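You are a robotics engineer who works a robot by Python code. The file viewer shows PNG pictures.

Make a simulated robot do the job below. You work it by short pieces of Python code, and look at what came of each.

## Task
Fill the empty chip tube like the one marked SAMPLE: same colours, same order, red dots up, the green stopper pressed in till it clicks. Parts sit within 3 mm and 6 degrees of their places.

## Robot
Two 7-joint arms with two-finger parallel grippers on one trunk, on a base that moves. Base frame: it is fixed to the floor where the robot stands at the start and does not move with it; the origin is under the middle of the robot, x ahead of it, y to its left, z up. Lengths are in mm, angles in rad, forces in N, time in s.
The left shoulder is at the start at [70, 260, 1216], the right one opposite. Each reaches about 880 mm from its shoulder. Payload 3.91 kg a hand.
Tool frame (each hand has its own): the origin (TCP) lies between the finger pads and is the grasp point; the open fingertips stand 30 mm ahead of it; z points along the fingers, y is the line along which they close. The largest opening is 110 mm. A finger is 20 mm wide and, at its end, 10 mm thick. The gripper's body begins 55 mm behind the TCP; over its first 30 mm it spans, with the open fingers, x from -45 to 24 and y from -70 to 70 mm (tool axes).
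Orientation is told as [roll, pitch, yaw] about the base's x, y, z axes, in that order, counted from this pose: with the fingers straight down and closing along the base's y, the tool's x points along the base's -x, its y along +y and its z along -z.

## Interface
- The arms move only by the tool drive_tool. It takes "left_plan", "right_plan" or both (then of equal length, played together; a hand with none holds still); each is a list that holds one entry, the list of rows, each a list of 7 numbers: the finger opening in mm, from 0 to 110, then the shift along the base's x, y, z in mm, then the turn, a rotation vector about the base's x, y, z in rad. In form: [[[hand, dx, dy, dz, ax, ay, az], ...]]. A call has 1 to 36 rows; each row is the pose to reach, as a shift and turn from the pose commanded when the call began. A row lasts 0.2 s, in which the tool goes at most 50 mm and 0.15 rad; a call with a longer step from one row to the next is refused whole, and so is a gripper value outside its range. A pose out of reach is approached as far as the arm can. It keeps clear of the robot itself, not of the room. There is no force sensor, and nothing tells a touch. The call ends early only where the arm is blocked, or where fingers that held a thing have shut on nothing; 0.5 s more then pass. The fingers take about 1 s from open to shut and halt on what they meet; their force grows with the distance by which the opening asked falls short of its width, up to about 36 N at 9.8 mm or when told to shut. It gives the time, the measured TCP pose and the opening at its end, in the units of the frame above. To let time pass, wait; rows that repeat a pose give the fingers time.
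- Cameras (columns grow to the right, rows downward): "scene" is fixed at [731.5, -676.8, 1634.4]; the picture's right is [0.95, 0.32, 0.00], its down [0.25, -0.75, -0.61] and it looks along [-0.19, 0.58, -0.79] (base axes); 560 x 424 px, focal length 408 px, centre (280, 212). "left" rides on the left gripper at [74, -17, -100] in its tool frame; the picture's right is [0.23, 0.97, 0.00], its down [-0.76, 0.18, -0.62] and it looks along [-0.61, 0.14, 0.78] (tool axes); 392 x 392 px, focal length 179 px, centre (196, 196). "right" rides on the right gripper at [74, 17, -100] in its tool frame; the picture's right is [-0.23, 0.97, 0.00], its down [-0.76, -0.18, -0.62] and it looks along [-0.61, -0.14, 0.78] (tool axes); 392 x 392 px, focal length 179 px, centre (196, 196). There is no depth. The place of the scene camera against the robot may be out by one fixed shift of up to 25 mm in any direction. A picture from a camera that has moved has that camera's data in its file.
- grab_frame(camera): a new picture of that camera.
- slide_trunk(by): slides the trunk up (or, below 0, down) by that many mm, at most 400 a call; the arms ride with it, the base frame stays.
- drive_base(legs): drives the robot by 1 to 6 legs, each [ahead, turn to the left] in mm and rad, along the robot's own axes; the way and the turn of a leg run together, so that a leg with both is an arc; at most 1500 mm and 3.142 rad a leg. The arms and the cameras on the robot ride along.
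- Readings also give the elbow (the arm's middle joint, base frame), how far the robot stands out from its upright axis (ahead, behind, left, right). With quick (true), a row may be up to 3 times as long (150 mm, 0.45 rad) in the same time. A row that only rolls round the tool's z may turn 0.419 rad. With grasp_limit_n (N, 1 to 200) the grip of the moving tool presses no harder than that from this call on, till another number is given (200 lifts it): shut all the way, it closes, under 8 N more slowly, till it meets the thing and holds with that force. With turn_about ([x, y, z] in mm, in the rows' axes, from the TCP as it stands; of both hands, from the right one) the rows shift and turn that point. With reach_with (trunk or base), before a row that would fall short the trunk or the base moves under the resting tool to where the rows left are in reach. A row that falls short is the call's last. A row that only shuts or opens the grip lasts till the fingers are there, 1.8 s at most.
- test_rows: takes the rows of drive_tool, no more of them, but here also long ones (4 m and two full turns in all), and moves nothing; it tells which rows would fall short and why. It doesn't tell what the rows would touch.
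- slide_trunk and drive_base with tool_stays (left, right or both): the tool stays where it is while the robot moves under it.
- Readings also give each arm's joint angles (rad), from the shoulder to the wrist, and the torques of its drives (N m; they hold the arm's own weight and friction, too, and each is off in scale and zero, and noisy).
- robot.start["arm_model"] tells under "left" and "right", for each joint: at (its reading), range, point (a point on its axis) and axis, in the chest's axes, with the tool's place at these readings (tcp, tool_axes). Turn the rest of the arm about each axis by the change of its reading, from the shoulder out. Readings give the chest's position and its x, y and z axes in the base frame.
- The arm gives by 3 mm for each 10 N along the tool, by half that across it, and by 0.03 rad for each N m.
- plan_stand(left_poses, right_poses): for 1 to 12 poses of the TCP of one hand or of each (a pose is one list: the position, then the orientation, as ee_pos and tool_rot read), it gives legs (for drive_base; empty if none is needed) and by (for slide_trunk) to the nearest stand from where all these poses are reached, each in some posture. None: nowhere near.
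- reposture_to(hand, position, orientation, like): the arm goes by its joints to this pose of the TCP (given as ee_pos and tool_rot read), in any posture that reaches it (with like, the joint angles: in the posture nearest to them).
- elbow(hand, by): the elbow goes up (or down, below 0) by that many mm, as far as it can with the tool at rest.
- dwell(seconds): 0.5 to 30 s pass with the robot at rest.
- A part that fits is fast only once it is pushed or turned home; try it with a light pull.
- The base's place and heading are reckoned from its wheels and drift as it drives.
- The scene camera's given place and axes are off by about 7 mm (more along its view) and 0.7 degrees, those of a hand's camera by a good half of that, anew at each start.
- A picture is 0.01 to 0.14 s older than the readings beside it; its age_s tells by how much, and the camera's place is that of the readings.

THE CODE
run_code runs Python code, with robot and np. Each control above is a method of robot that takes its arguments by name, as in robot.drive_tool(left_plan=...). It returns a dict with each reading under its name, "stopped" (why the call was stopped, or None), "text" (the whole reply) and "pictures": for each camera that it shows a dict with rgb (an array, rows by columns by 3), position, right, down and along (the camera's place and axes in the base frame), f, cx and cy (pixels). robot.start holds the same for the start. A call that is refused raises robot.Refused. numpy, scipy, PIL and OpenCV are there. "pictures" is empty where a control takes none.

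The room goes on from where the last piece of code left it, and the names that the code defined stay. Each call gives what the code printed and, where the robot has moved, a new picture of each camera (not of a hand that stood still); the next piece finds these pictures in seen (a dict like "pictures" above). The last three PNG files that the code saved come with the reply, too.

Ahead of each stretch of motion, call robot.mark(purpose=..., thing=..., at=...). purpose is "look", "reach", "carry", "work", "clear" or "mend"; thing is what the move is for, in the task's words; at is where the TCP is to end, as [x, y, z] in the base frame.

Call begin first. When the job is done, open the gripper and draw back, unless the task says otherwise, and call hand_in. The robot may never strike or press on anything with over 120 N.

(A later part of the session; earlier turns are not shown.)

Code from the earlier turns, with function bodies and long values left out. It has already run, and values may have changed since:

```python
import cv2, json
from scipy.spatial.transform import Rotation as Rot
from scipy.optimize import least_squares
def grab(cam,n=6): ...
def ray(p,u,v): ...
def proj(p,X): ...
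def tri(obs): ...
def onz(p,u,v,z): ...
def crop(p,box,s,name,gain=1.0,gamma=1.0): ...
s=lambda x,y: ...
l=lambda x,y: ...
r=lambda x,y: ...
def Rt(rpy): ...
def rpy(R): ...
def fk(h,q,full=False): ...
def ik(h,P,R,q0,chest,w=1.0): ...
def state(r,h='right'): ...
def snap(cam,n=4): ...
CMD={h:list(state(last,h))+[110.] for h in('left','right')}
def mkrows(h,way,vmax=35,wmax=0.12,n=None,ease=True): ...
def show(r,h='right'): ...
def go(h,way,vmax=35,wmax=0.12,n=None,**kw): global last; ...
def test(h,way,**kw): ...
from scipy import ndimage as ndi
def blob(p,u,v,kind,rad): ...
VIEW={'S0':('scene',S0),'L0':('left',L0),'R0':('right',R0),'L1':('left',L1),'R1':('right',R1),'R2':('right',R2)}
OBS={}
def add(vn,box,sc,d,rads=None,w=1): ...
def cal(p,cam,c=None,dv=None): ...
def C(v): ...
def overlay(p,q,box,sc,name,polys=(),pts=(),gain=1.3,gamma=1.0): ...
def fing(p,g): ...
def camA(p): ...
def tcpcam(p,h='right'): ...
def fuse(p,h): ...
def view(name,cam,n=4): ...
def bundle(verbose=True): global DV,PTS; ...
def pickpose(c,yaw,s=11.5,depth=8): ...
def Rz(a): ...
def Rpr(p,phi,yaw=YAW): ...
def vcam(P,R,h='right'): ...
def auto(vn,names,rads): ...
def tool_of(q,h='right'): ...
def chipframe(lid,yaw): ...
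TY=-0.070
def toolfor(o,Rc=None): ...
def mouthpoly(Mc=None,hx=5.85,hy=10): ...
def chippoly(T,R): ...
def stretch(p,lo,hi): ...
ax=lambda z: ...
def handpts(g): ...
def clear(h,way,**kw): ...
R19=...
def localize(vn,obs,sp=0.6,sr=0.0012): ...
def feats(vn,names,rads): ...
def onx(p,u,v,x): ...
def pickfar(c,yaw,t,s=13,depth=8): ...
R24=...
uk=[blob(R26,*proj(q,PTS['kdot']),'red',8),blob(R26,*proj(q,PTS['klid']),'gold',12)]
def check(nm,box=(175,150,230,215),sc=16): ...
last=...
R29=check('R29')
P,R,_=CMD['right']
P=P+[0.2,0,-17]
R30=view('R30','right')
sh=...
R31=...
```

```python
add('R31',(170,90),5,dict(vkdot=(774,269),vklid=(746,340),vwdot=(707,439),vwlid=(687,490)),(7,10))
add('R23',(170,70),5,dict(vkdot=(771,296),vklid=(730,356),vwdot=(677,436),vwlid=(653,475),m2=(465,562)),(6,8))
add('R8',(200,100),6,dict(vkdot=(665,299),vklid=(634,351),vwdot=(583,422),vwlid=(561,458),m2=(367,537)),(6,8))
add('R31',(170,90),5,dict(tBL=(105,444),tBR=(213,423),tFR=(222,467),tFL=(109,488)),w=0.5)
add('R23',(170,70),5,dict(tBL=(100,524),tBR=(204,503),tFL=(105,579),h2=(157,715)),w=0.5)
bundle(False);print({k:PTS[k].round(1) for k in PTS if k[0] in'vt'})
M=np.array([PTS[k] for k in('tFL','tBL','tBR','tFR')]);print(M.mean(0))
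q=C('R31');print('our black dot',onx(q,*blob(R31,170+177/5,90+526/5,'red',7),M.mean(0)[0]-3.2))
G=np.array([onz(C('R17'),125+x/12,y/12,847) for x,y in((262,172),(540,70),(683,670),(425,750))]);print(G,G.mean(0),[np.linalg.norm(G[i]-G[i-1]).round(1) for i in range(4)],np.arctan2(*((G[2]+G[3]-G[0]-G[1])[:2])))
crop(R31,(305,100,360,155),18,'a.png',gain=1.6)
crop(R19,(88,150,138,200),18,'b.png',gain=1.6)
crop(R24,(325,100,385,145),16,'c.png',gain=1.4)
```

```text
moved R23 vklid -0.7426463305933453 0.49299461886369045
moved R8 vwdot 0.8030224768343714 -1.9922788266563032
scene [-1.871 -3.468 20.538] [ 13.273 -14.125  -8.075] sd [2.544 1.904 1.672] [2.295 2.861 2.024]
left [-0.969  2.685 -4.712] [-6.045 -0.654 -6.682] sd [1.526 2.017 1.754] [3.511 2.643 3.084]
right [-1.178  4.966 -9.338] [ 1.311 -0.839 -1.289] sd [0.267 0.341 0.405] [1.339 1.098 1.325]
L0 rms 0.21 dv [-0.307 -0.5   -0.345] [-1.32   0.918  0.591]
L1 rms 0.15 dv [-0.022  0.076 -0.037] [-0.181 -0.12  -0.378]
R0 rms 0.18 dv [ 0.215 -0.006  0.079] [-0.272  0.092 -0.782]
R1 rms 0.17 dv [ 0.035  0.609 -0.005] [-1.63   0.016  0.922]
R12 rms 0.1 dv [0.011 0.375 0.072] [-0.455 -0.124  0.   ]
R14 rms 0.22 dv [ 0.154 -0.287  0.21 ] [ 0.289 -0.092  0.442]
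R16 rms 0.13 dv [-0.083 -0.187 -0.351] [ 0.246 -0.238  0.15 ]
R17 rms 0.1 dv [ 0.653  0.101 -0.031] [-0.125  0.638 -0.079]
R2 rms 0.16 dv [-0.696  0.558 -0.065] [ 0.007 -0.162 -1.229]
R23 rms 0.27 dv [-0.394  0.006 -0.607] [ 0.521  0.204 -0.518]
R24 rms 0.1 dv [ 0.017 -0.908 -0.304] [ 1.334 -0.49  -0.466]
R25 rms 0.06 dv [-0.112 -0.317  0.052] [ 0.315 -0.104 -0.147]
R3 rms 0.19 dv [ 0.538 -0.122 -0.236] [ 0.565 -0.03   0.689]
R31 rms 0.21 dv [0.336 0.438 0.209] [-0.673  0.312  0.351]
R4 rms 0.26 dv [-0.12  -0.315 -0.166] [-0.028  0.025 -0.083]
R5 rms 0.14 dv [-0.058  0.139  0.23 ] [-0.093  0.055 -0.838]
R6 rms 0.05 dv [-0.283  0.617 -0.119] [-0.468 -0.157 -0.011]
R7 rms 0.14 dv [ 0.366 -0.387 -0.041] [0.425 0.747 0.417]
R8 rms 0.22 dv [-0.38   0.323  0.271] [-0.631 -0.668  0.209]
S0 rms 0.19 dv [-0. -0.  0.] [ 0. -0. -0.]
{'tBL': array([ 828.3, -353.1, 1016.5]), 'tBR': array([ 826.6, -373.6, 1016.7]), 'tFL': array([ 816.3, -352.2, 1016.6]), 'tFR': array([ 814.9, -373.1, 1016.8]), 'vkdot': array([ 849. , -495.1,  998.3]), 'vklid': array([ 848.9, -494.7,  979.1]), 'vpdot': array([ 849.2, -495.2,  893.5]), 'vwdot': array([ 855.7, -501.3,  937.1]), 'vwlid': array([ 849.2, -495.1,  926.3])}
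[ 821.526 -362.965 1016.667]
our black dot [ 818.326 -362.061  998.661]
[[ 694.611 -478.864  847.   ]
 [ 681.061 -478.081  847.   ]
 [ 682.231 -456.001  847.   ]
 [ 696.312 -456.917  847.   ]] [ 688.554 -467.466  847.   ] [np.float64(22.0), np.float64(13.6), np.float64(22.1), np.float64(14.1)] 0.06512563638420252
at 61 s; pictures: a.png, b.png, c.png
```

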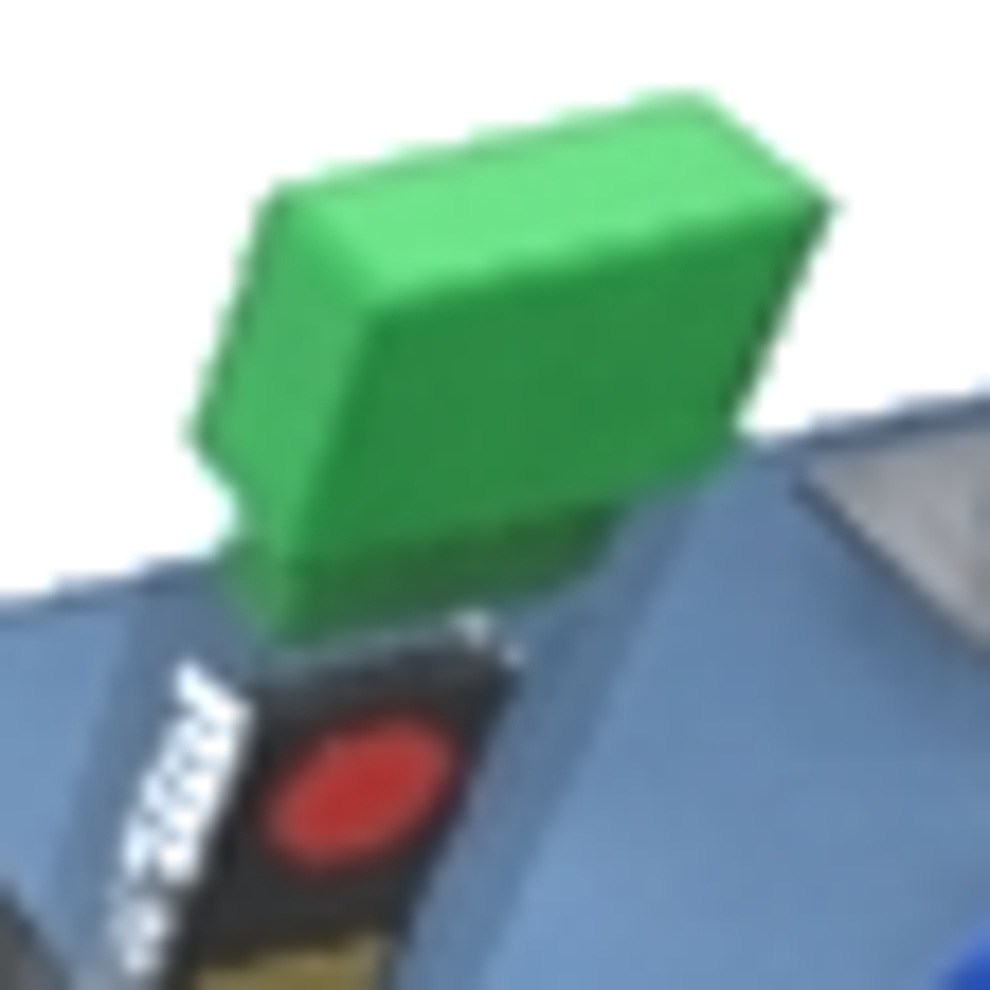

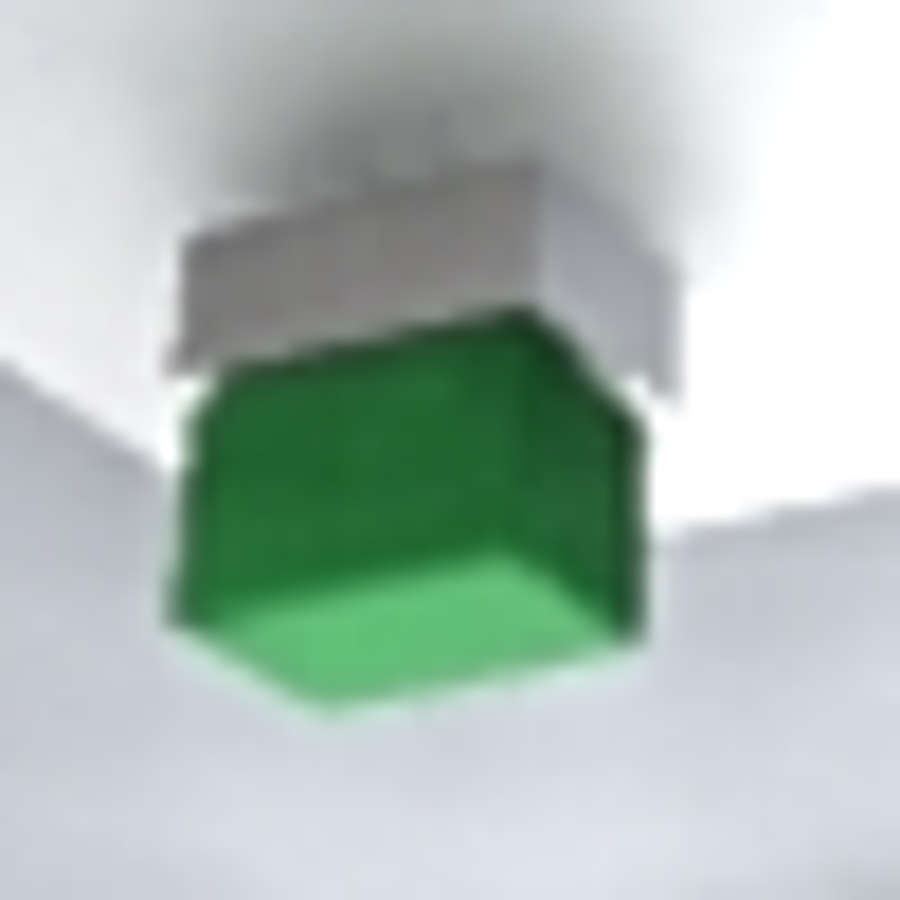

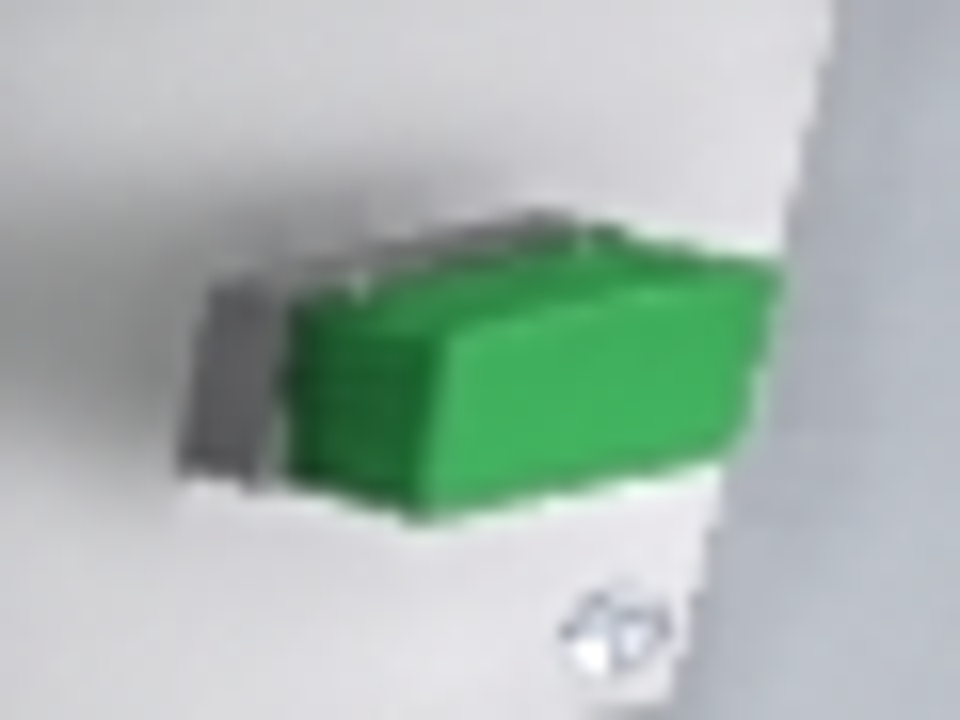

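```python
del OBS['R8','vwdot'];bundle(False)
M=np.array([PTS[k] for k in('tFL','tBL','tBR','tFR')]);MOUTH=M.mean(0);print('mouth',MOUTH)
def gcont(p,c,rad):
    x0,y0=max(int(c[0]-rad),0),max(int(c[1]-rad),0);a=p['rgb'][y0:int(c[1]+rad),x0:int(c[0]+rad)]
    f=(a[...,1]-0.5*(a[...,0]+a[...,2]));f=cv2.resize(f,None,fx=8,fy=8,interpolation=cv2.INTER_CUBIC)
    loc=ndi.maximum_filter(f,25);m=((f>0.5*loc)&(f>12)).astype('uint8')
    cs,_=cv2.findContours(m,cv2.RETR_EXTERNAL,cv2.CHAIN_APPROX_NONE);cc=max(cs,key=cv2.contourArea)[:,0]
    return (cc+0.5)/8+[x0,y0]
DIRS=np.array([[np.cos(a),np.sin(a)] for a in np.arange(0,6.283,0.1)])
SPH=np.array([[np.cos(a)*np.cos(b),np.sin(a)*np.cos(b),np.sin(b)] for a in np.arange(0,6.28,0.3927) for b in np.linspace(-1.5708,1.5708,9)])
def stop_pts(d,plug=True,r=1.0):
    hx,hy,hh,px,py,ph=d
    c=np.array([[a*(hx-r),b*(hy-r),z] for a in(1,-1) for b in(1,-1) for z in(-r,-hh+r)])
    X=(c[:,None]+r*SPH[None]).reshape(-1,3)
    if plug: X=np.r_[X,[[a*px,b*py,-hh-ph] for a in(1,-1) for b in(1,-1)]]
    return X
tv={v:gcont(VIEW[v][1],proj(C(v),np.array([688.5,-467.5,840])),38) for v in('R3','R4','R17','R24','R6')}
sv={v:gcont(VIEW[v][1],proj(C(v),np.array([852,-495,1022])),30) for v in('R31','R23','R8','R12')}
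def sup(U): return (U@DIRS.T).max(0)
def f(x):
    res=[sup(proj(C(v),x[6:9]+stop_pts(x[:6],False)@Rz(x[9]).T))-sup(c) for v,c in tv.items()]
    res+=[sup(proj(C(v),x[10:13]+stop_pts(x[:6])@Rz(x[13]).T))-sup(c) for v,c in sv.items()]
    return np.concatenate(res+[(x[3:5]-[4.3,8.3])*2])
sol=least_squares(f,[7,11,14,4.3,8.3,10,688.5,-467.5,847,-0.07,852,-495,1031,-0.07],loss='soft_l1',f_scale=0.5);SX=sol.x;print(SX,np.sqrt(np.mean(sol.fun**2)))
STP=SX[6:9]
qn=np.array(last['right_joint angles']);qn[6]=2.5
for tl in(0,8,15):
    R=Rpr(tl,0,-0.07);Ps=STP-[0,0,10]-30*R[:,2];Pi=MOUTH+[0,0,4]-30*R[:,2]
    print(tl,ik('right',Ps,R,qn,np.array([238,0,1060.]),w=0.3))
    for hz in(1060,1150,1200): print('   ',hz,ik('right',Pi,R,qn,np.array([238,0,hz*1.]),w=0.3),ik('right',Pi+[0,0,30],R,qn,np.array([238,0,hz*1.]),w=0.3)[1])
```

```text
scene [-1.996 -3.57  20.615] [ 13.136 -13.983  -8.115] sd [2.541 1.902 1.671] [2.292 2.857 2.021]
left [-0.992  2.689 -4.707] [-6.036 -0.642 -6.648] sd [1.526 2.017 1.754] [3.511 2.643 3.082]
right [-1.169  4.981 -9.324] [ 1.406 -0.873 -1.273] sd [0.266 0.341 0.405] [1.339 1.095 1.324]
L0 rms 0.21 dv [-0.32  -0.49  -0.363] [-1.327  0.952  0.598]
L1 rms 0.15 dv [-0.022  0.076 -0.037] [-0.18  -0.122 -0.377]
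R0 rms 0.18 dv [0.228 0.022 0.08 ] [-0.288  0.1   -0.778]
R1 rms 0.17 dv [ 0.038  0.614 -0.006] [-1.656  0.02   0.929]
R12 rms 0.1 dv [0.008 0.395 0.074] [-0.475 -0.121 -0.002]
R14 rms 0.22 dv [ 0.146 -0.289  0.204] [ 0.29  -0.103  0.444]
R16 rms 0.13 dv [-0.091 -0.192 -0.357] [ 0.251 -0.244  0.147]
R17 rms 0.1 dv [ 0.654  0.106 -0.031] [-0.131  0.639 -0.079]
R2 rms 0.16 dv [-0.697  0.557 -0.061] [-0.004 -0.165 -1.228]
R23 rms 0.2 dv [-0.404  0.023 -0.574] [ 0.332  0.161 -0.292]
R24 rms 0.1 dv [ 0.016 -0.903 -0.303] [ 1.322 -0.488 -0.469]
R25 rms 0.06 dv [-0.112 -0.314  0.05 ] [ 0.311 -0.103 -0.145]
R3 rms 0.19 dv [ 0.536 -0.123 -0.234] [ 0.556 -0.027  0.691]
R31 rms 0.2 dv [0.351 0.45  0.246] [-0.542  0.173  0.27 ]
R4 rms 0.26 dv [-0.121 -0.315 -0.171] [-0.03   0.025 -0.083]
R5 rms 0.14 dv [-0.059  0.139  0.224] [-0.093  0.058 -0.839]
R6 rms 0.05 dv [-0.283  0.618 -0.125] [-0.468 -0.154 -0.012]
R7 rms 0.14 dv [ 0.357 -0.363 -0.054] [0.431 0.778 0.389]
R8 rms 0.2 dv [-0.339  0.256  0.252] [-0.501 -0.493  0.1  ]
S0 rms 0.19 dv [-0. -0.  0.] [ 0. -0. -0.]
mouth [ 821.476 -362.962 1016.707]
[   6.471   10.699   15.013    3.697    7.702    7.234  688.888 -467.546  848.563   -0.049  853.744 -496.436 1031.788   -0.074] 0.42316018508991865
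0 (array([-0.683,  2.234,  0.425,  1.935, -1.047,  0.338,  2.458]), np.float64(0.010232373439866315))
    1060 (array([-0.796,  2.566,  0.916,  1.38 , -1.466,  0.636,  2.285]), np.float64(26.42329517817752)) 38.09020122354596
    1150 (array([-0.969,  2.566,  0.953,  1.385, -1.413,  0.534,  2.335]), np.float64(0.22808109564741325)) 6.138443452406477
    1200 (array([-0.989,  2.566,  0.819,  1.473, -1.212,  0.516,  2.447]), np.float64(0.06378862571768337)) 0.12190301540422446
8 (array([-0.602,  2.156,  0.392,  2.052, -1.005,  0.176,  2.499]), np.float64(0.009679453155431714))
    1060 (array([-0.774,  2.566,  0.932,  1.422, -1.427,  0.56 ,  2.349]), np.float64(0.20573436745430426)) 9.663428313869131
    1150 (array([-0.861,  2.507,  0.844,  1.603, -1.202,  0.433,  2.521]), np.float64(0.040340342962504966)) 0.04720984188419783
    1200 (array([-0.946,  2.482,  0.837,  1.647, -1.132,  0.34 ,  2.562]), np.float64(0.03561115167317976)) 0.037583334958706395
15 (array([-0.53 ,  2.089,  0.347,  2.147, -0.97 ,  0.029,  2.517]), np.float64(0.01090695341394605))
    1060 (array([-0.68 ,  2.514,  0.846,  1.609, -1.247,  0.473,  2.511]), np.float64(0.04183948370059719)) 0.05425689013776883
    1150 (array([-0.831,  2.438,  0.861,  1.742, -1.148,  0.28 ,  2.608]), np.float64(0.02769463085869827)) 0.029907357737543928
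    1200 (array([-0.915,  2.423,  0.834,  1.78 , -1.072,  0.185,  2.638]), np.float64(0.0274640288537484)) 0.027142773668053278
at 61 s; pictures: none, as the robot has not moved
```

```python
RS=Rpr(15,0,-0.066);PS=STP-[0,0,10.5]-30*RS[:,2];print(PS)
P=CMD['right'][0]
way=[(P+[-24,0,4],Rpr(64,170),33),([722,-405,985],Rpr(35,90),34),(PS+[0,0,24],RS,34)]
clear('right',way,wmax=0.145);t=test('right',way,wmax=0.145)
if 'short' not in t['text']:
    robot.mark(purpose="reach",thing="green stopper",at=list(PS))
    go('right',way,wmax=0.145)
    R32=view('R32','right');q=localize('R32',feats('R32',['blid','bdot'],(8,13)))
    def boxp(top,Rm,hx,hy,h):
        c=[(-hx,hy),(hx,hy),(hx,-hy),(-hx,-hy),(-hx,hy)]
        return [top+Rm@np.array([x,y,0]) for x,y in c]+[top+Rm@np.array([x,y,-h]) for x,y in c]
    overlay(R32,q,(160,115,240,195),12,'a.png',[boxp(STP,Rz(-0.06),6.5,10.7,15)],gain=1.4)
    print(tool_of(q)[0]-CMD['right'][0])
```

```text
[ 681.14  -467.034  867.041]
clearance tube,sample,holder,tray:
 [[  7.  17.  25.  29.  31.  31.  32.  33.  38.  44.  48.  53.  59.  66.  75.  77.  84.  93. 103. 111. 116. 116. 112. 105. 102.]
 [ 99. 103. 107. 110. 113. 116. 120. 123. 121. 116. 112. 109. 108. 108. 109. 111. 105.  98.  96. 100. 106. 115. 126. 135. 137.]
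 [171. 169. 165. 161. 156. 150. 144. 139. 133. 128. 124. 121. 119. 116. 113. 109. 107. 104. 102. 100.  99.  98.  98.  99.  99.]
 [187. 191. 191. 186. 181. 175. 167. 159. 151. 143. 136. 129. 123. 116. 109. 101.  94.  87.  79.  72.  64.  57.  49.  41.  37.]]
25 rows: every row is in reach
stopped: None t 66.1 right [682.5, -468.2, 890.4] [0.003, -0.261, -0.07] gap 34.6 
 q [-0.599, 1.984, 0.618, 2.138, -1.204, 0.066, 2.503] tau [10.27, 13.26, 6.74, -2.17, 0.23, -0.24, -0.11] chest [238.6, -1.8, 1060.4] 
 err [ 1.36  -1.166 -0.641] [ 0.003  0.001 -0.003]
R32 fused [ 682.3 -468.5  890.5] [ 0.002 -0.262 -0.069] -cmd [ 1.1 -1.5 -0.6]
R32 dv [ 0.53  -0.57  -0.784  0.001  0.001 -0.   ] rms 0.03749358953793983
[ 0.322 -0.614 -0.581]
at 66 s; pictures: scene, right, a.png
```

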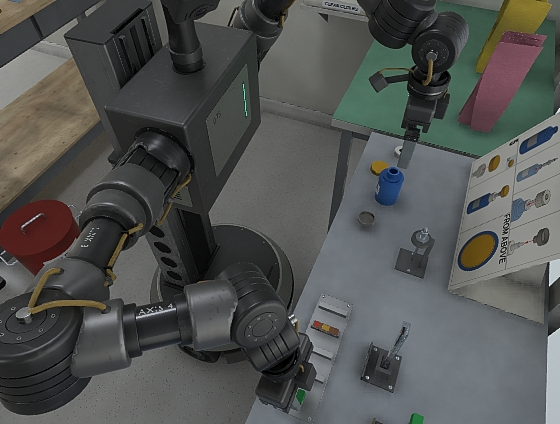

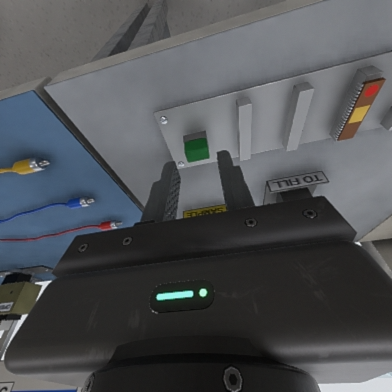

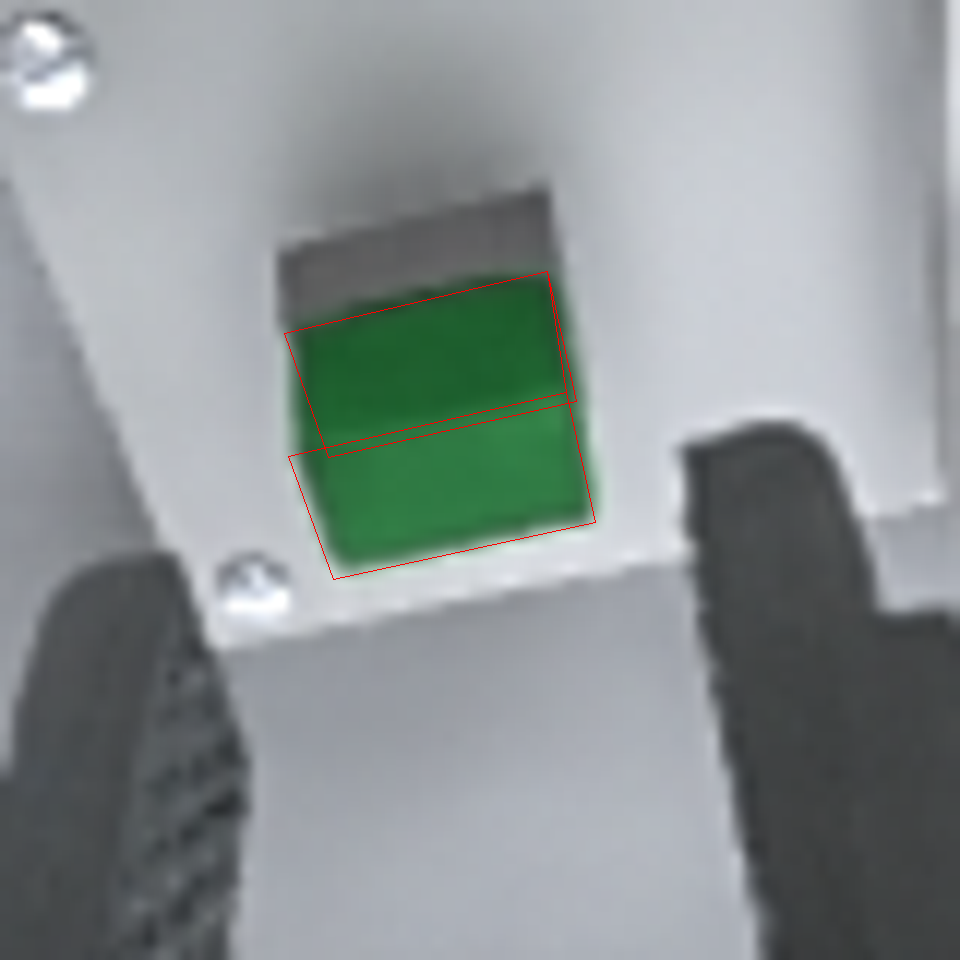

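```python
PS2=PS+[-0.5,0.9,0]
go('right',[(PS2,RS,34)],vmax=12)
R33=view('R33','right')
go('right',[(PS2,RS,0)],grasp_limit_n=34)
R34=view('R34','right')
for n_,fn in(('R33','a.png'),('R34','b.png')):
    q=localize(n_,feats(n_,['blid','bdot'],(9,14)))
    overlay(VIEW[n_][1],q,(165,140,235,210),13,fn,[boxp(STP,Rz(-0.06),6.5,10.7,15)],gain=1.6)
```

```text
stopped: None t 67.2 right [680.3, -465.7, 868.2] [0.001, -0.259, -0.065] gap 34.6 
 q [-0.653, 1.979, 0.599, 2.147, -1.157, 0.009, 2.503] tau [11.07, 12.64, 6.44, -1.83, 0.23, -0.32, -0.09] chest [238.7, -1.7, 1060.4] 
 err [-0.34   0.434  1.159] [0.001 0.003 0.001]
R33 fused [ 680.3 -466.6  867.7] [ 0.    -0.26  -0.066] -cmd [-0.4 -0.5  0.7]
stopped: None t 68.0 right [680.6, -466.0, 868.0] [0.001, -0.259, -0.065] gap 20.8 
 q [-0.653, 1.979, 0.599, 2.145, -1.155, 0.009, 2.501] tau [10.61, 12.63, 6.77, -1.82, 0.22, -0.21, -0.1] chest [238.7, -1.6, 1060.4] 
 err [-0.04   0.134  0.959] [0.001 0.003 0.001]
R34 fused [ 680.5 -466.9  867.5] [ 0.    -0.26  -0.066] -cmd [-0.1 -0.8  0.4]
R33 dv [-0.429  0.28  -1.48   0.001 -0.001  0.001] rms 0.8702078160679506
R34 dv [-0.684  0.149 -1.831  0.001 -0.001  0.001] rms 1.1224247293586307
at 68 s; pictures: scene, right, a.png, b.png
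```

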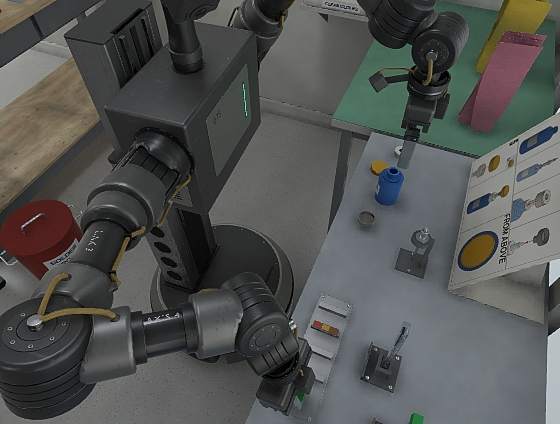

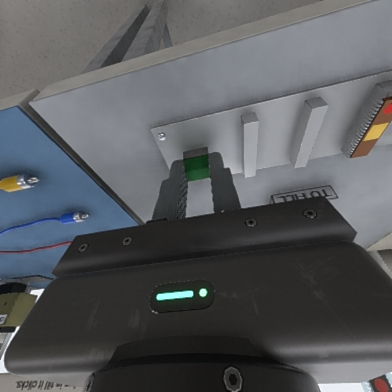

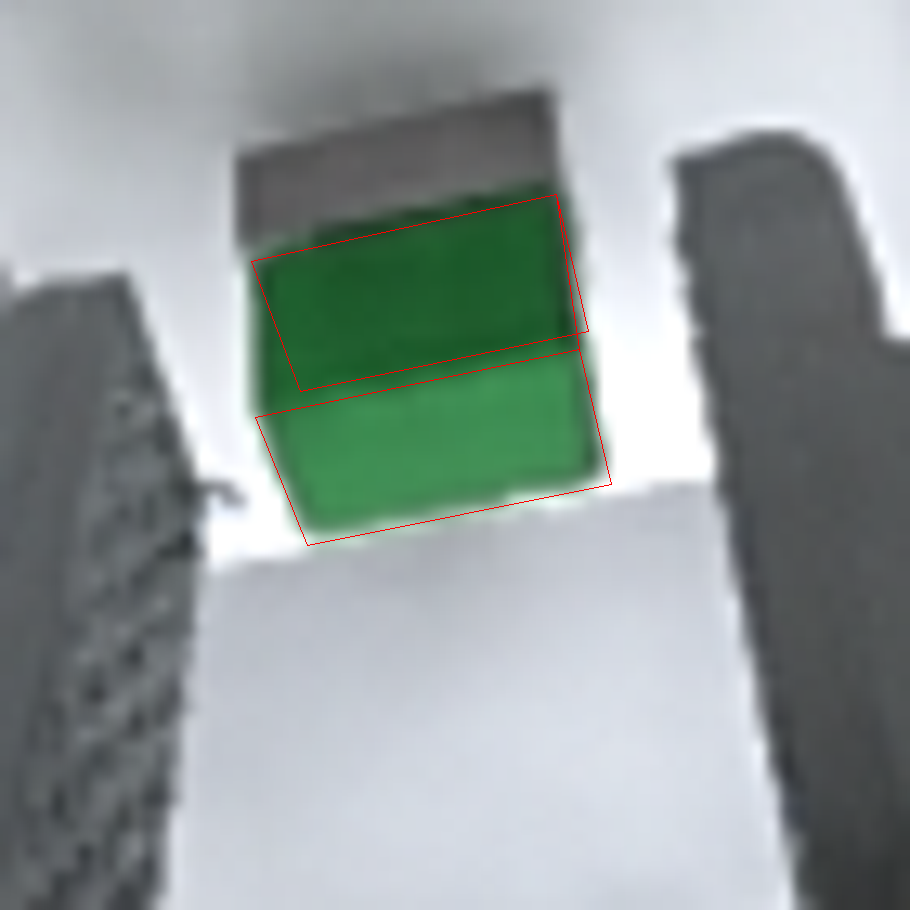

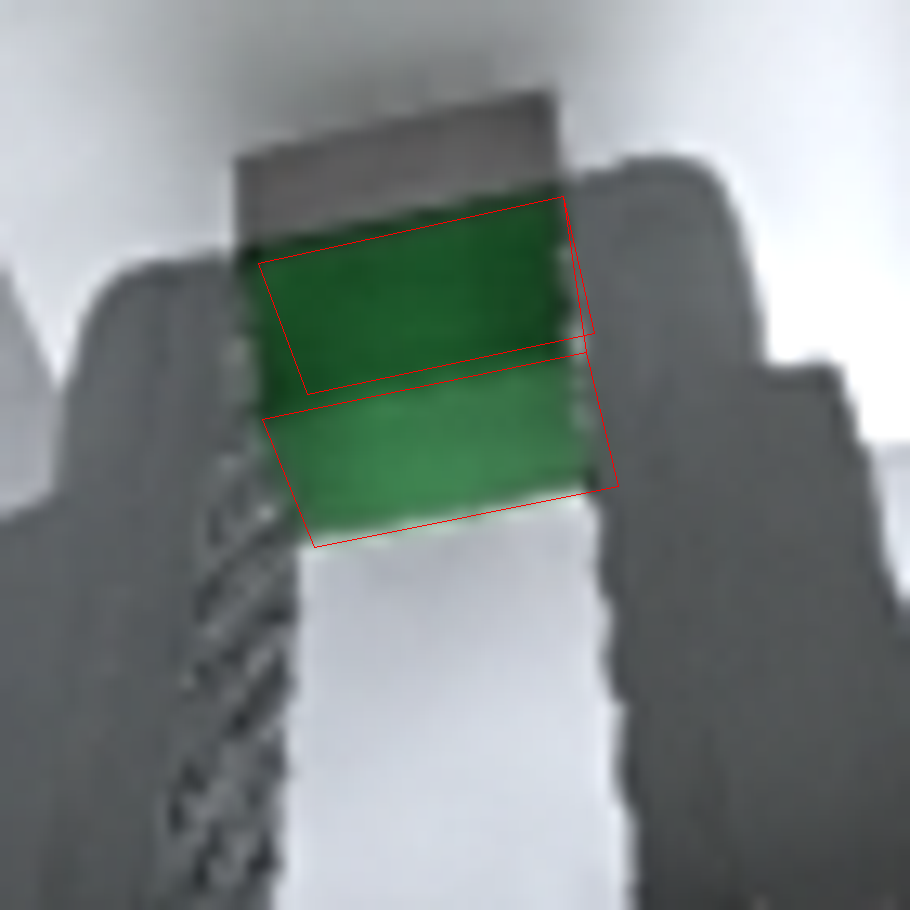

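```python
DV.pop('R33');DV.pop('R34')
c33=gcont(R33,(198,168),25)
sol=least_squares(lambda d:np.r_[(sup(proj(C('R33'),STP+d+stop_pts(SX[:6],False)@Rz(-0.06).T))-sup(c33))/1.0,d/0.7],np.zeros(3));print(sol.x)
T,R=tool_of(C('R33'));SO=R.T@(STP+sol.x-T);SR=R.T@Rz(-0.066);print(SO)
SO[1]=0.1
RSI=Rz(TY)@SR.T;PSEAT=MOUTH+[0,0,15.05]-RSI@SO;print(PSEAT,rpy(RSI))
way=[(PS2+[0,0,25],RS,0),([715,-440,985],RS,0),([775,-388,1068],RSI,0),(PSEAT+[-6,-4,24],RSI,0),(PSEAT+[0,0,17],RSI,0)]
clear('right',way,vmax=32);t=test('right',way,vmax=32)
if 'short' not in t['text']:
    robot.mark(purpose="carry",thing="green stopper",at=list(PSEAT+[0,0,10]))
    go('right',way,vmax=32)
def scheck(nm):
    p=view(nm,'right');q=cal(p,'right');T,R=tool_of(q)
    polys=[mouthpoly(),boxp(T+R@SO,R@SR,6.5,10.7,15),boxp(T+R@(SO+SR@[0,0,-15]),R@SR,4.2,8.3,9)]
    overlay(p,q,(165,125,235,195),13,'a.png',polys,gain=1.5)
    crop(p,(165,125,235,195),13,'b.png',gain=1.5)
    s_=snap('scene');VIEW['S'+nm]=('scene',s_);overlay(s_,C('S0'),(375,285,440,360),12,'c.png',polys,gain=1.6)
    print('stopper from seat',T+R@SO-MOUTH-[0,0,15.05],Rot.from_matrix(R@SR).as_euler('xyz'));return p
R35=scheck('R35')
```

```text
[ 0.229  0.196 -0.762]
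[-3.452 -0.134 21.543]
[ 812.617 -362.445 1051.688] [ 0.   -0.26 -0.07]
clearance tube,sample,holder,tray:
 [[103. 100.  91.  79.  75.  78.  59.  42.  33.  31.  22.]
 [137. 135. 127. 115. 105. 102. 100.  96.  96. 102. 105.]
 [103. 106. 109. 115. 126. 143. 163. 179. 188. 194. 187.]
 [ 28.  56.  83. 110. 134. 159. 184. 204. 215. 221. 215.]]
11 rows: every row is in reach
stopped: None t 70.7 right [810.6, -362.3, 1070.9] [0.001, -0.259, -0.065] gap 20.8 
 q [-0.625, 2.548, 0.792, 1.587, -1.229, 0.536, 2.498] tau [17.28, 5.92, 5.77, -4.91, 0.25, -0.31, -0.08] chest [238.5, -1.7, 1060.5] 
 err [-2.017  0.145  2.212] [0.001 0.001 0.005]
R35 fused [ 811.2 -362.4 1070.5] [ 0.    -0.26  -0.065] -cmd [-1.4 -0.   1.8]
stopper from seat [-1.39   0.035 18.788] [ 0.     0.    -0.066]
at 71 s; pictures: scene, right, a.png, b.png, c.png
```

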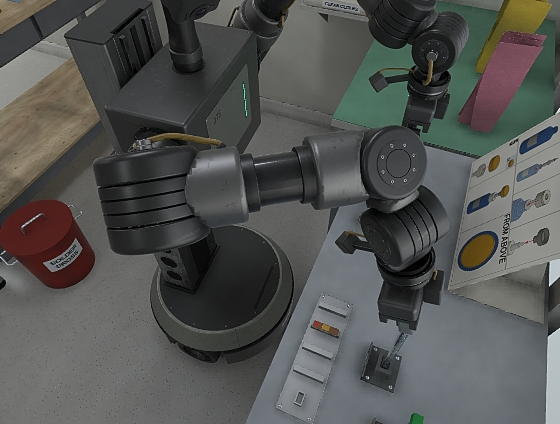

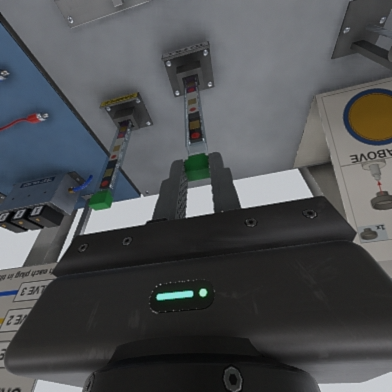

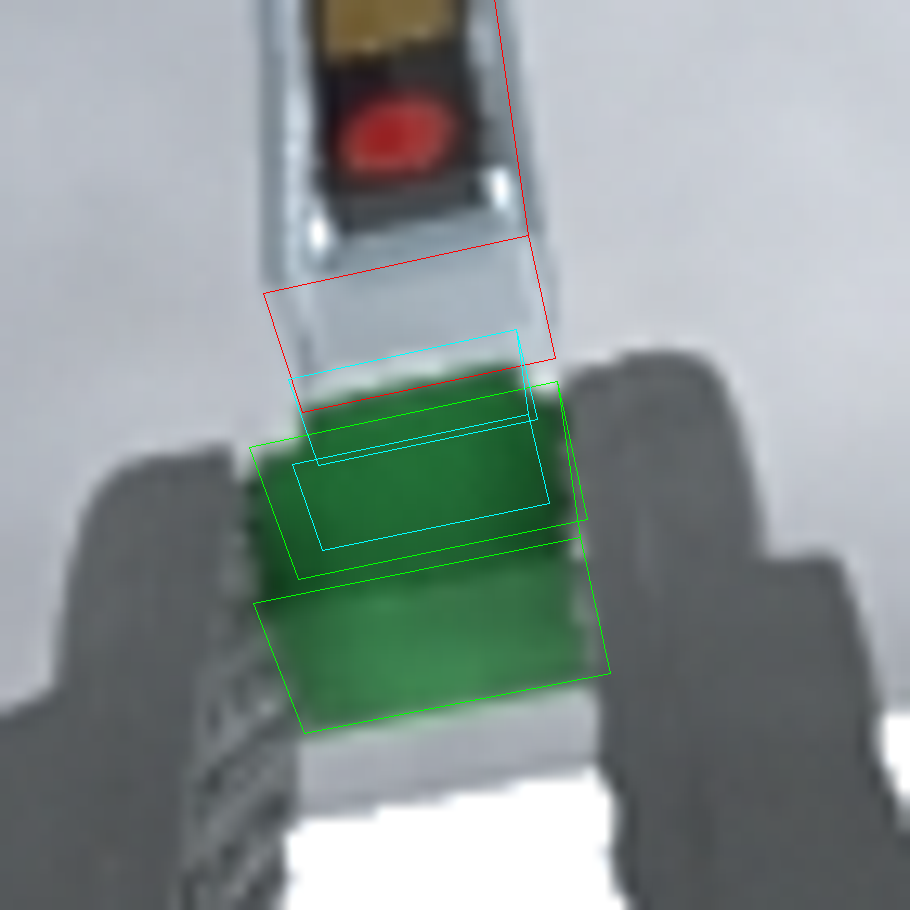

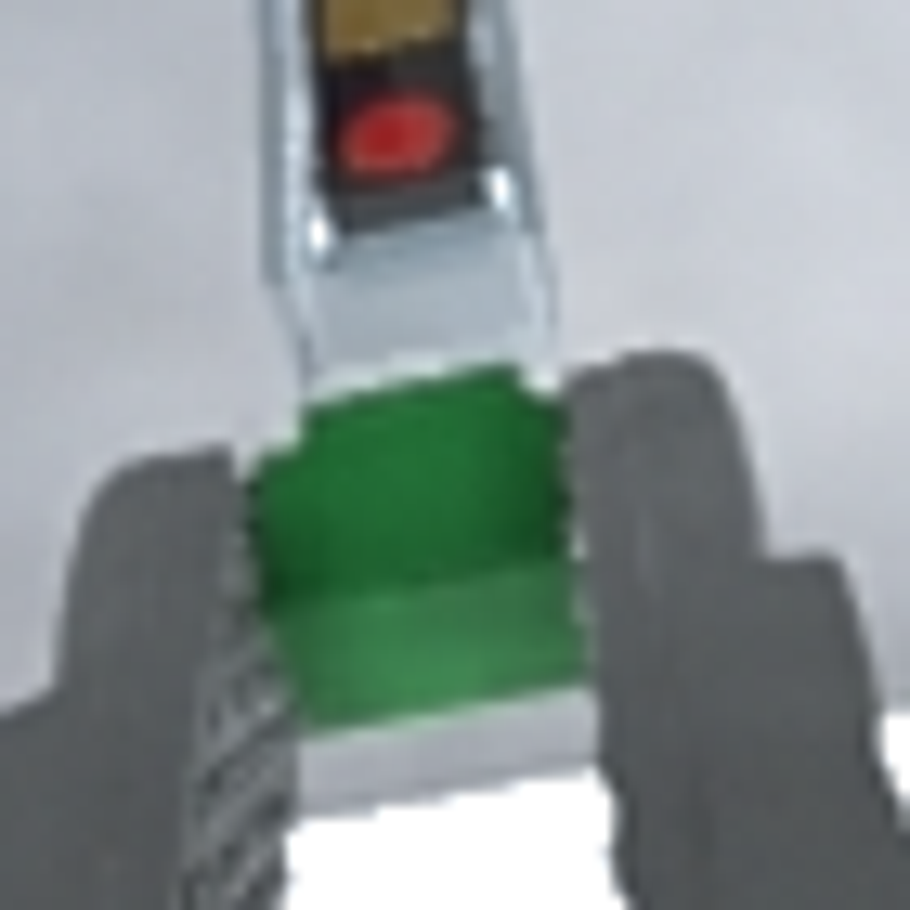

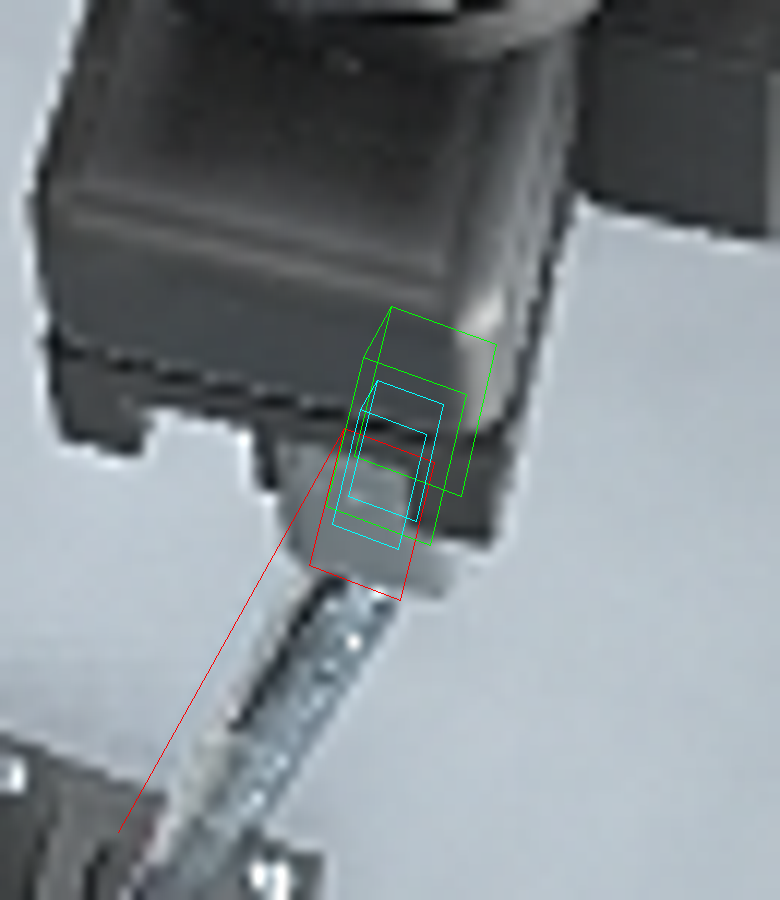

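```python
P,R,_=CMD['right'];P=P+[1.0,0.1,-10]
go('right',[(P,R,0)],vmax=5)
def scheck(nm):
    p=view(nm,'right');q=cal(p,'right');T,R=tool_of(q)
    polys=[mouthpoly(),boxp(T+R@SO,R@SR,6.5,10.7,15),boxp(T+R@(SO+SR@[0,0,-15]),R@SR,3.7,7.8,7)]
    overlay(p,q,(165,125,235,195),13,'a.png',polys,gain=1.5)
    crop(p,(165,125,235,195),13,'b.png',gain=1.5)
    print('stopper from seat',T+R@SO-MOUTH-[0,0,15.05],Rot.from_matrix(R@SR).as_euler('xyz'));return p
R36=scheck('R36')
crop(R36,(70,30,240,225),5,'c.png',gain=1.7).rotate(180).save('c.png')
```

```text
stopped: None t 71.8 right [813.7, -362.4, 1059.1] [0.001, -0.259, -0.065] gap 20.8 
 q [-0.641, 2.539, 0.792, 1.6, -1.211, 0.515, 2.513] tau [16.4, 6.19, 5.39, -5.11, 0.22, -0.26, -0.14] chest [238.7, -1.5, 1060.5] 
 err [ 0.083 -0.055  0.412] [0.001 0.001 0.005]
R36 fused [ 813.8 -363.  1059.2] [ 0.001 -0.26  -0.066] -cmd [ 0.2 -0.7  0.5]
stopper from seat [ 1.179 -0.499  7.489] [ 0.001  0.    -0.066]
at 72 s; pictures: scene, right, a.png, b.png, c.png
```

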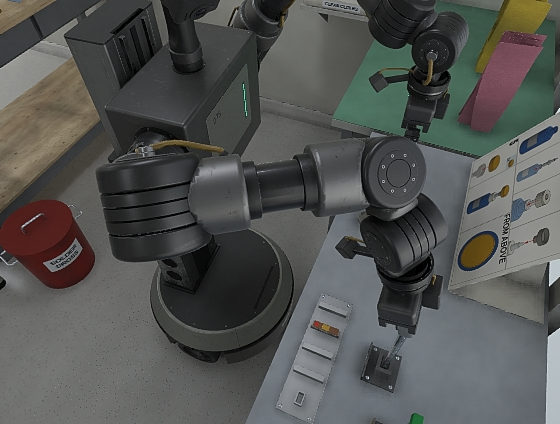

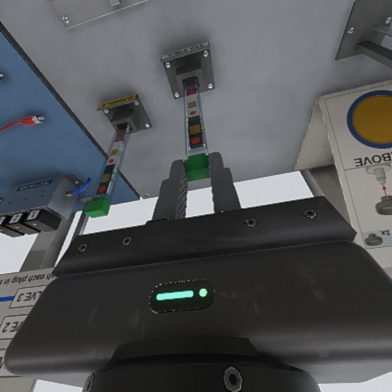

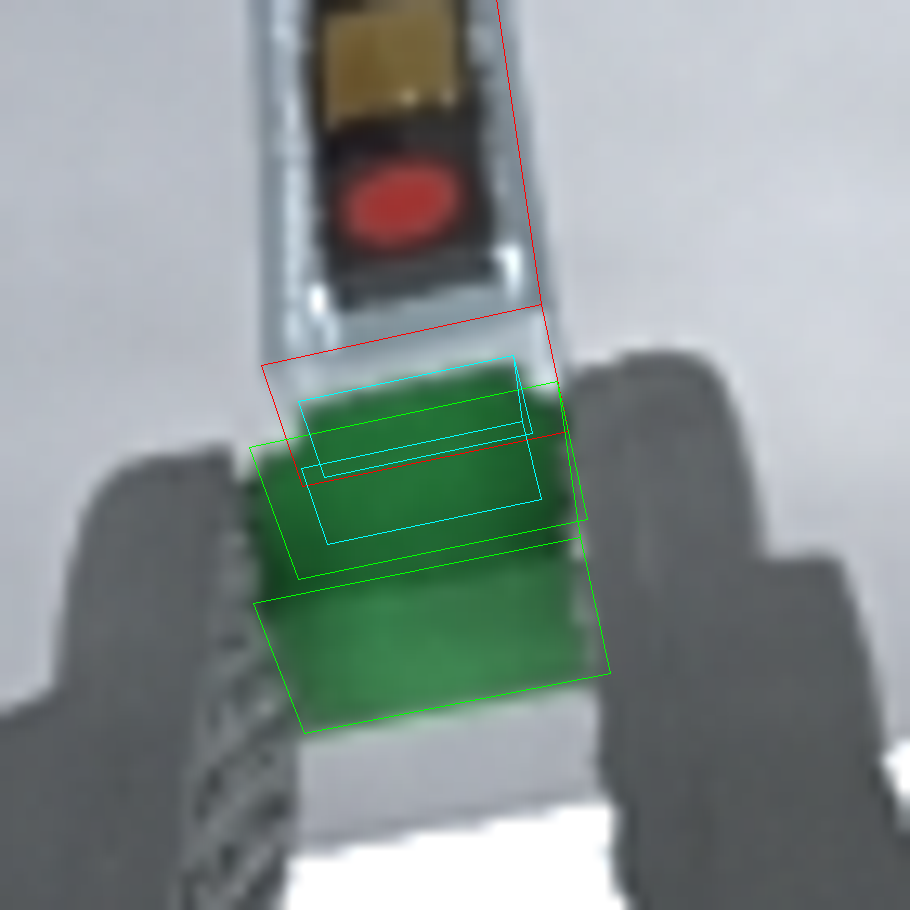

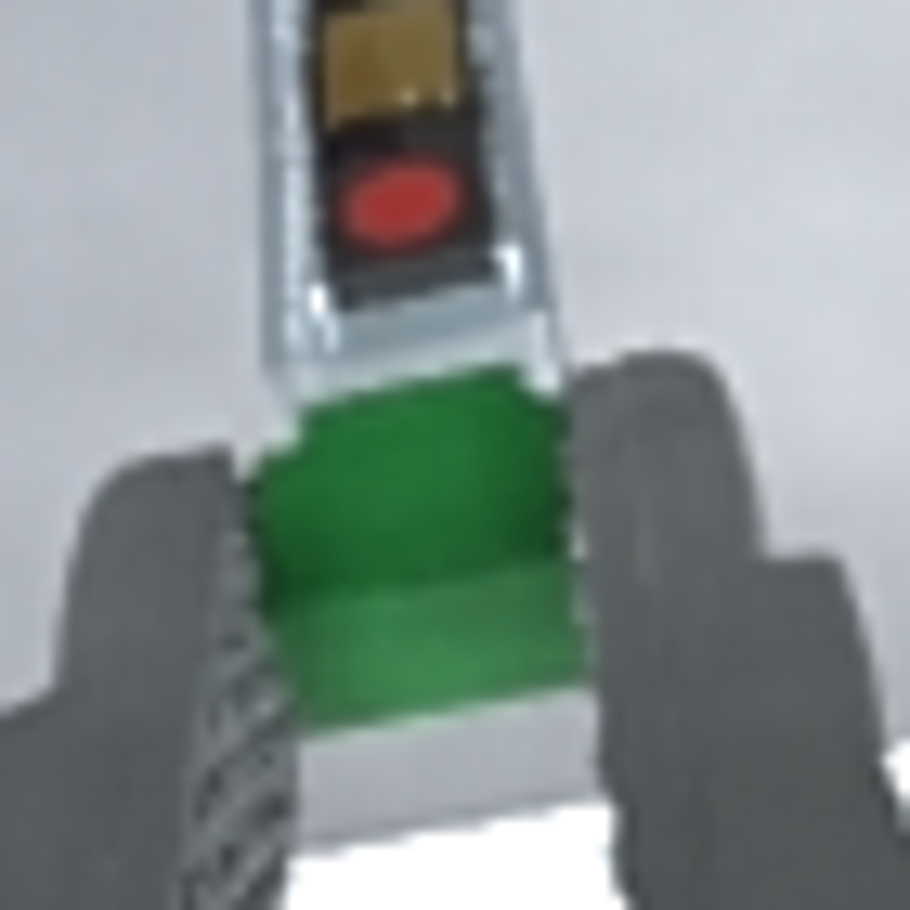

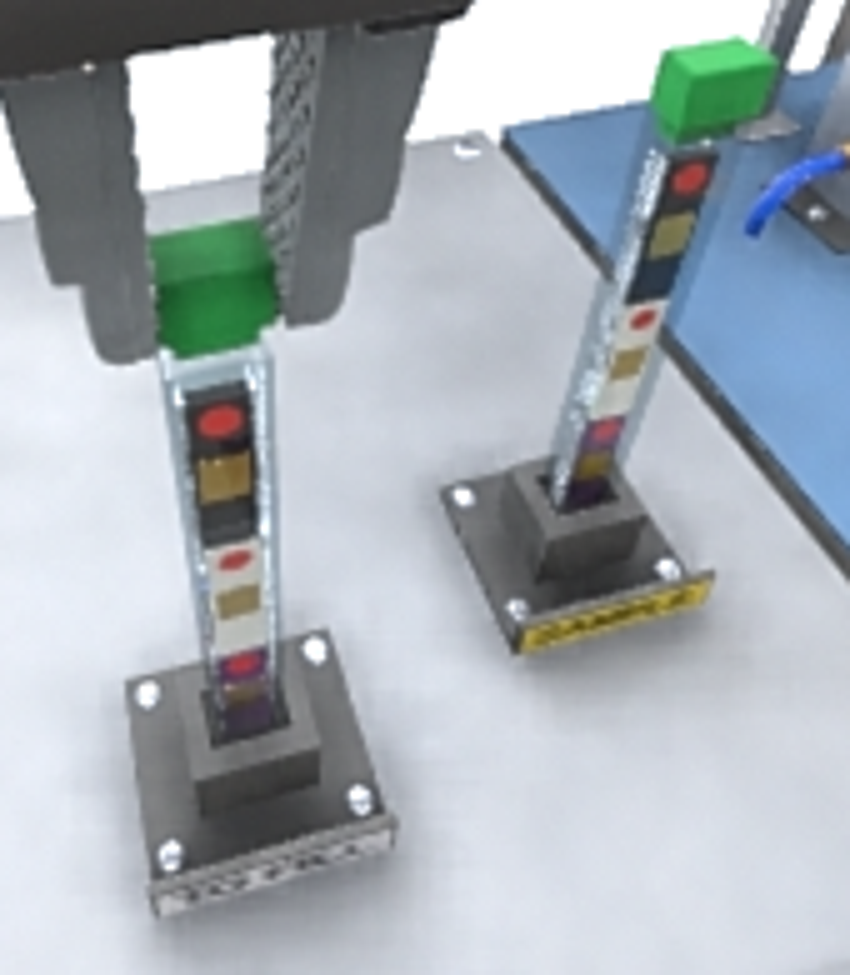

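```python
P,R,_=CMD['right'];TAU0=np.array(last['right_joint torques'])
last=robot.drive_tool(right_plan=[[[0,-0.7,0.4,-0.3,0,0,0],[0,-0.8,0.5,-2,0,0,0],[0,-0.9,0.5,-4,0,0,0],[0,-0.9,0.5,-6.5,0,0,0]]])
CMD['right'][0]=P+[-0.9,0.5,-6.5];show(last)
def force(r):
    qq=np.array(r['right_joint angles']);T0,R0_=fk('right',qq);tip=lambda q_:(lambda T,R:T+R@SO)(*fk('right',q_))
    J=np.stack([(tip(qq+1e-4*np.eye(7)[i])-tip(qq))/1e-4 for i in range(7)],1)/1000
    w=1/np.array([1,1,.6,.6,.15,.15,.15])
    return np.linalg.lstsq(J.T*w[:,None],(np.array(r['right_joint torques'])-TAU0)*w,rcond=None)[0]
print('force by hand',force(last))
R37=scheck('R37')
```

```text
stopped: None t 72.9 right [812.9, -362.6, 1052.5] [0.001, -0.261, -0.065] gap 20.8 
 q [-0.649, 2.531, 0.792, 1.616, -1.203, 0.499, 2.524] tau [16.88, 5.81, 5.53, -4.56, 0.08, -0.12, -0.09] chest [238.7, -1.5, 1060.6] 
 err [ 0.183 -0.755  0.312] [ 0.001 -0.001  0.005]
force by hand [-1.153  0.087  0.523]
R37 fused [ 813.8 -363.3 1052.6] [-0.    -0.262 -0.065] -cmd [ 1.1 -1.5  0.4]
stopper from seat [ 1.258 -0.849  0.939] [-0.    -0.002 -0.065]
at 73 s; pictures: scene, right, a.png, b.png
```

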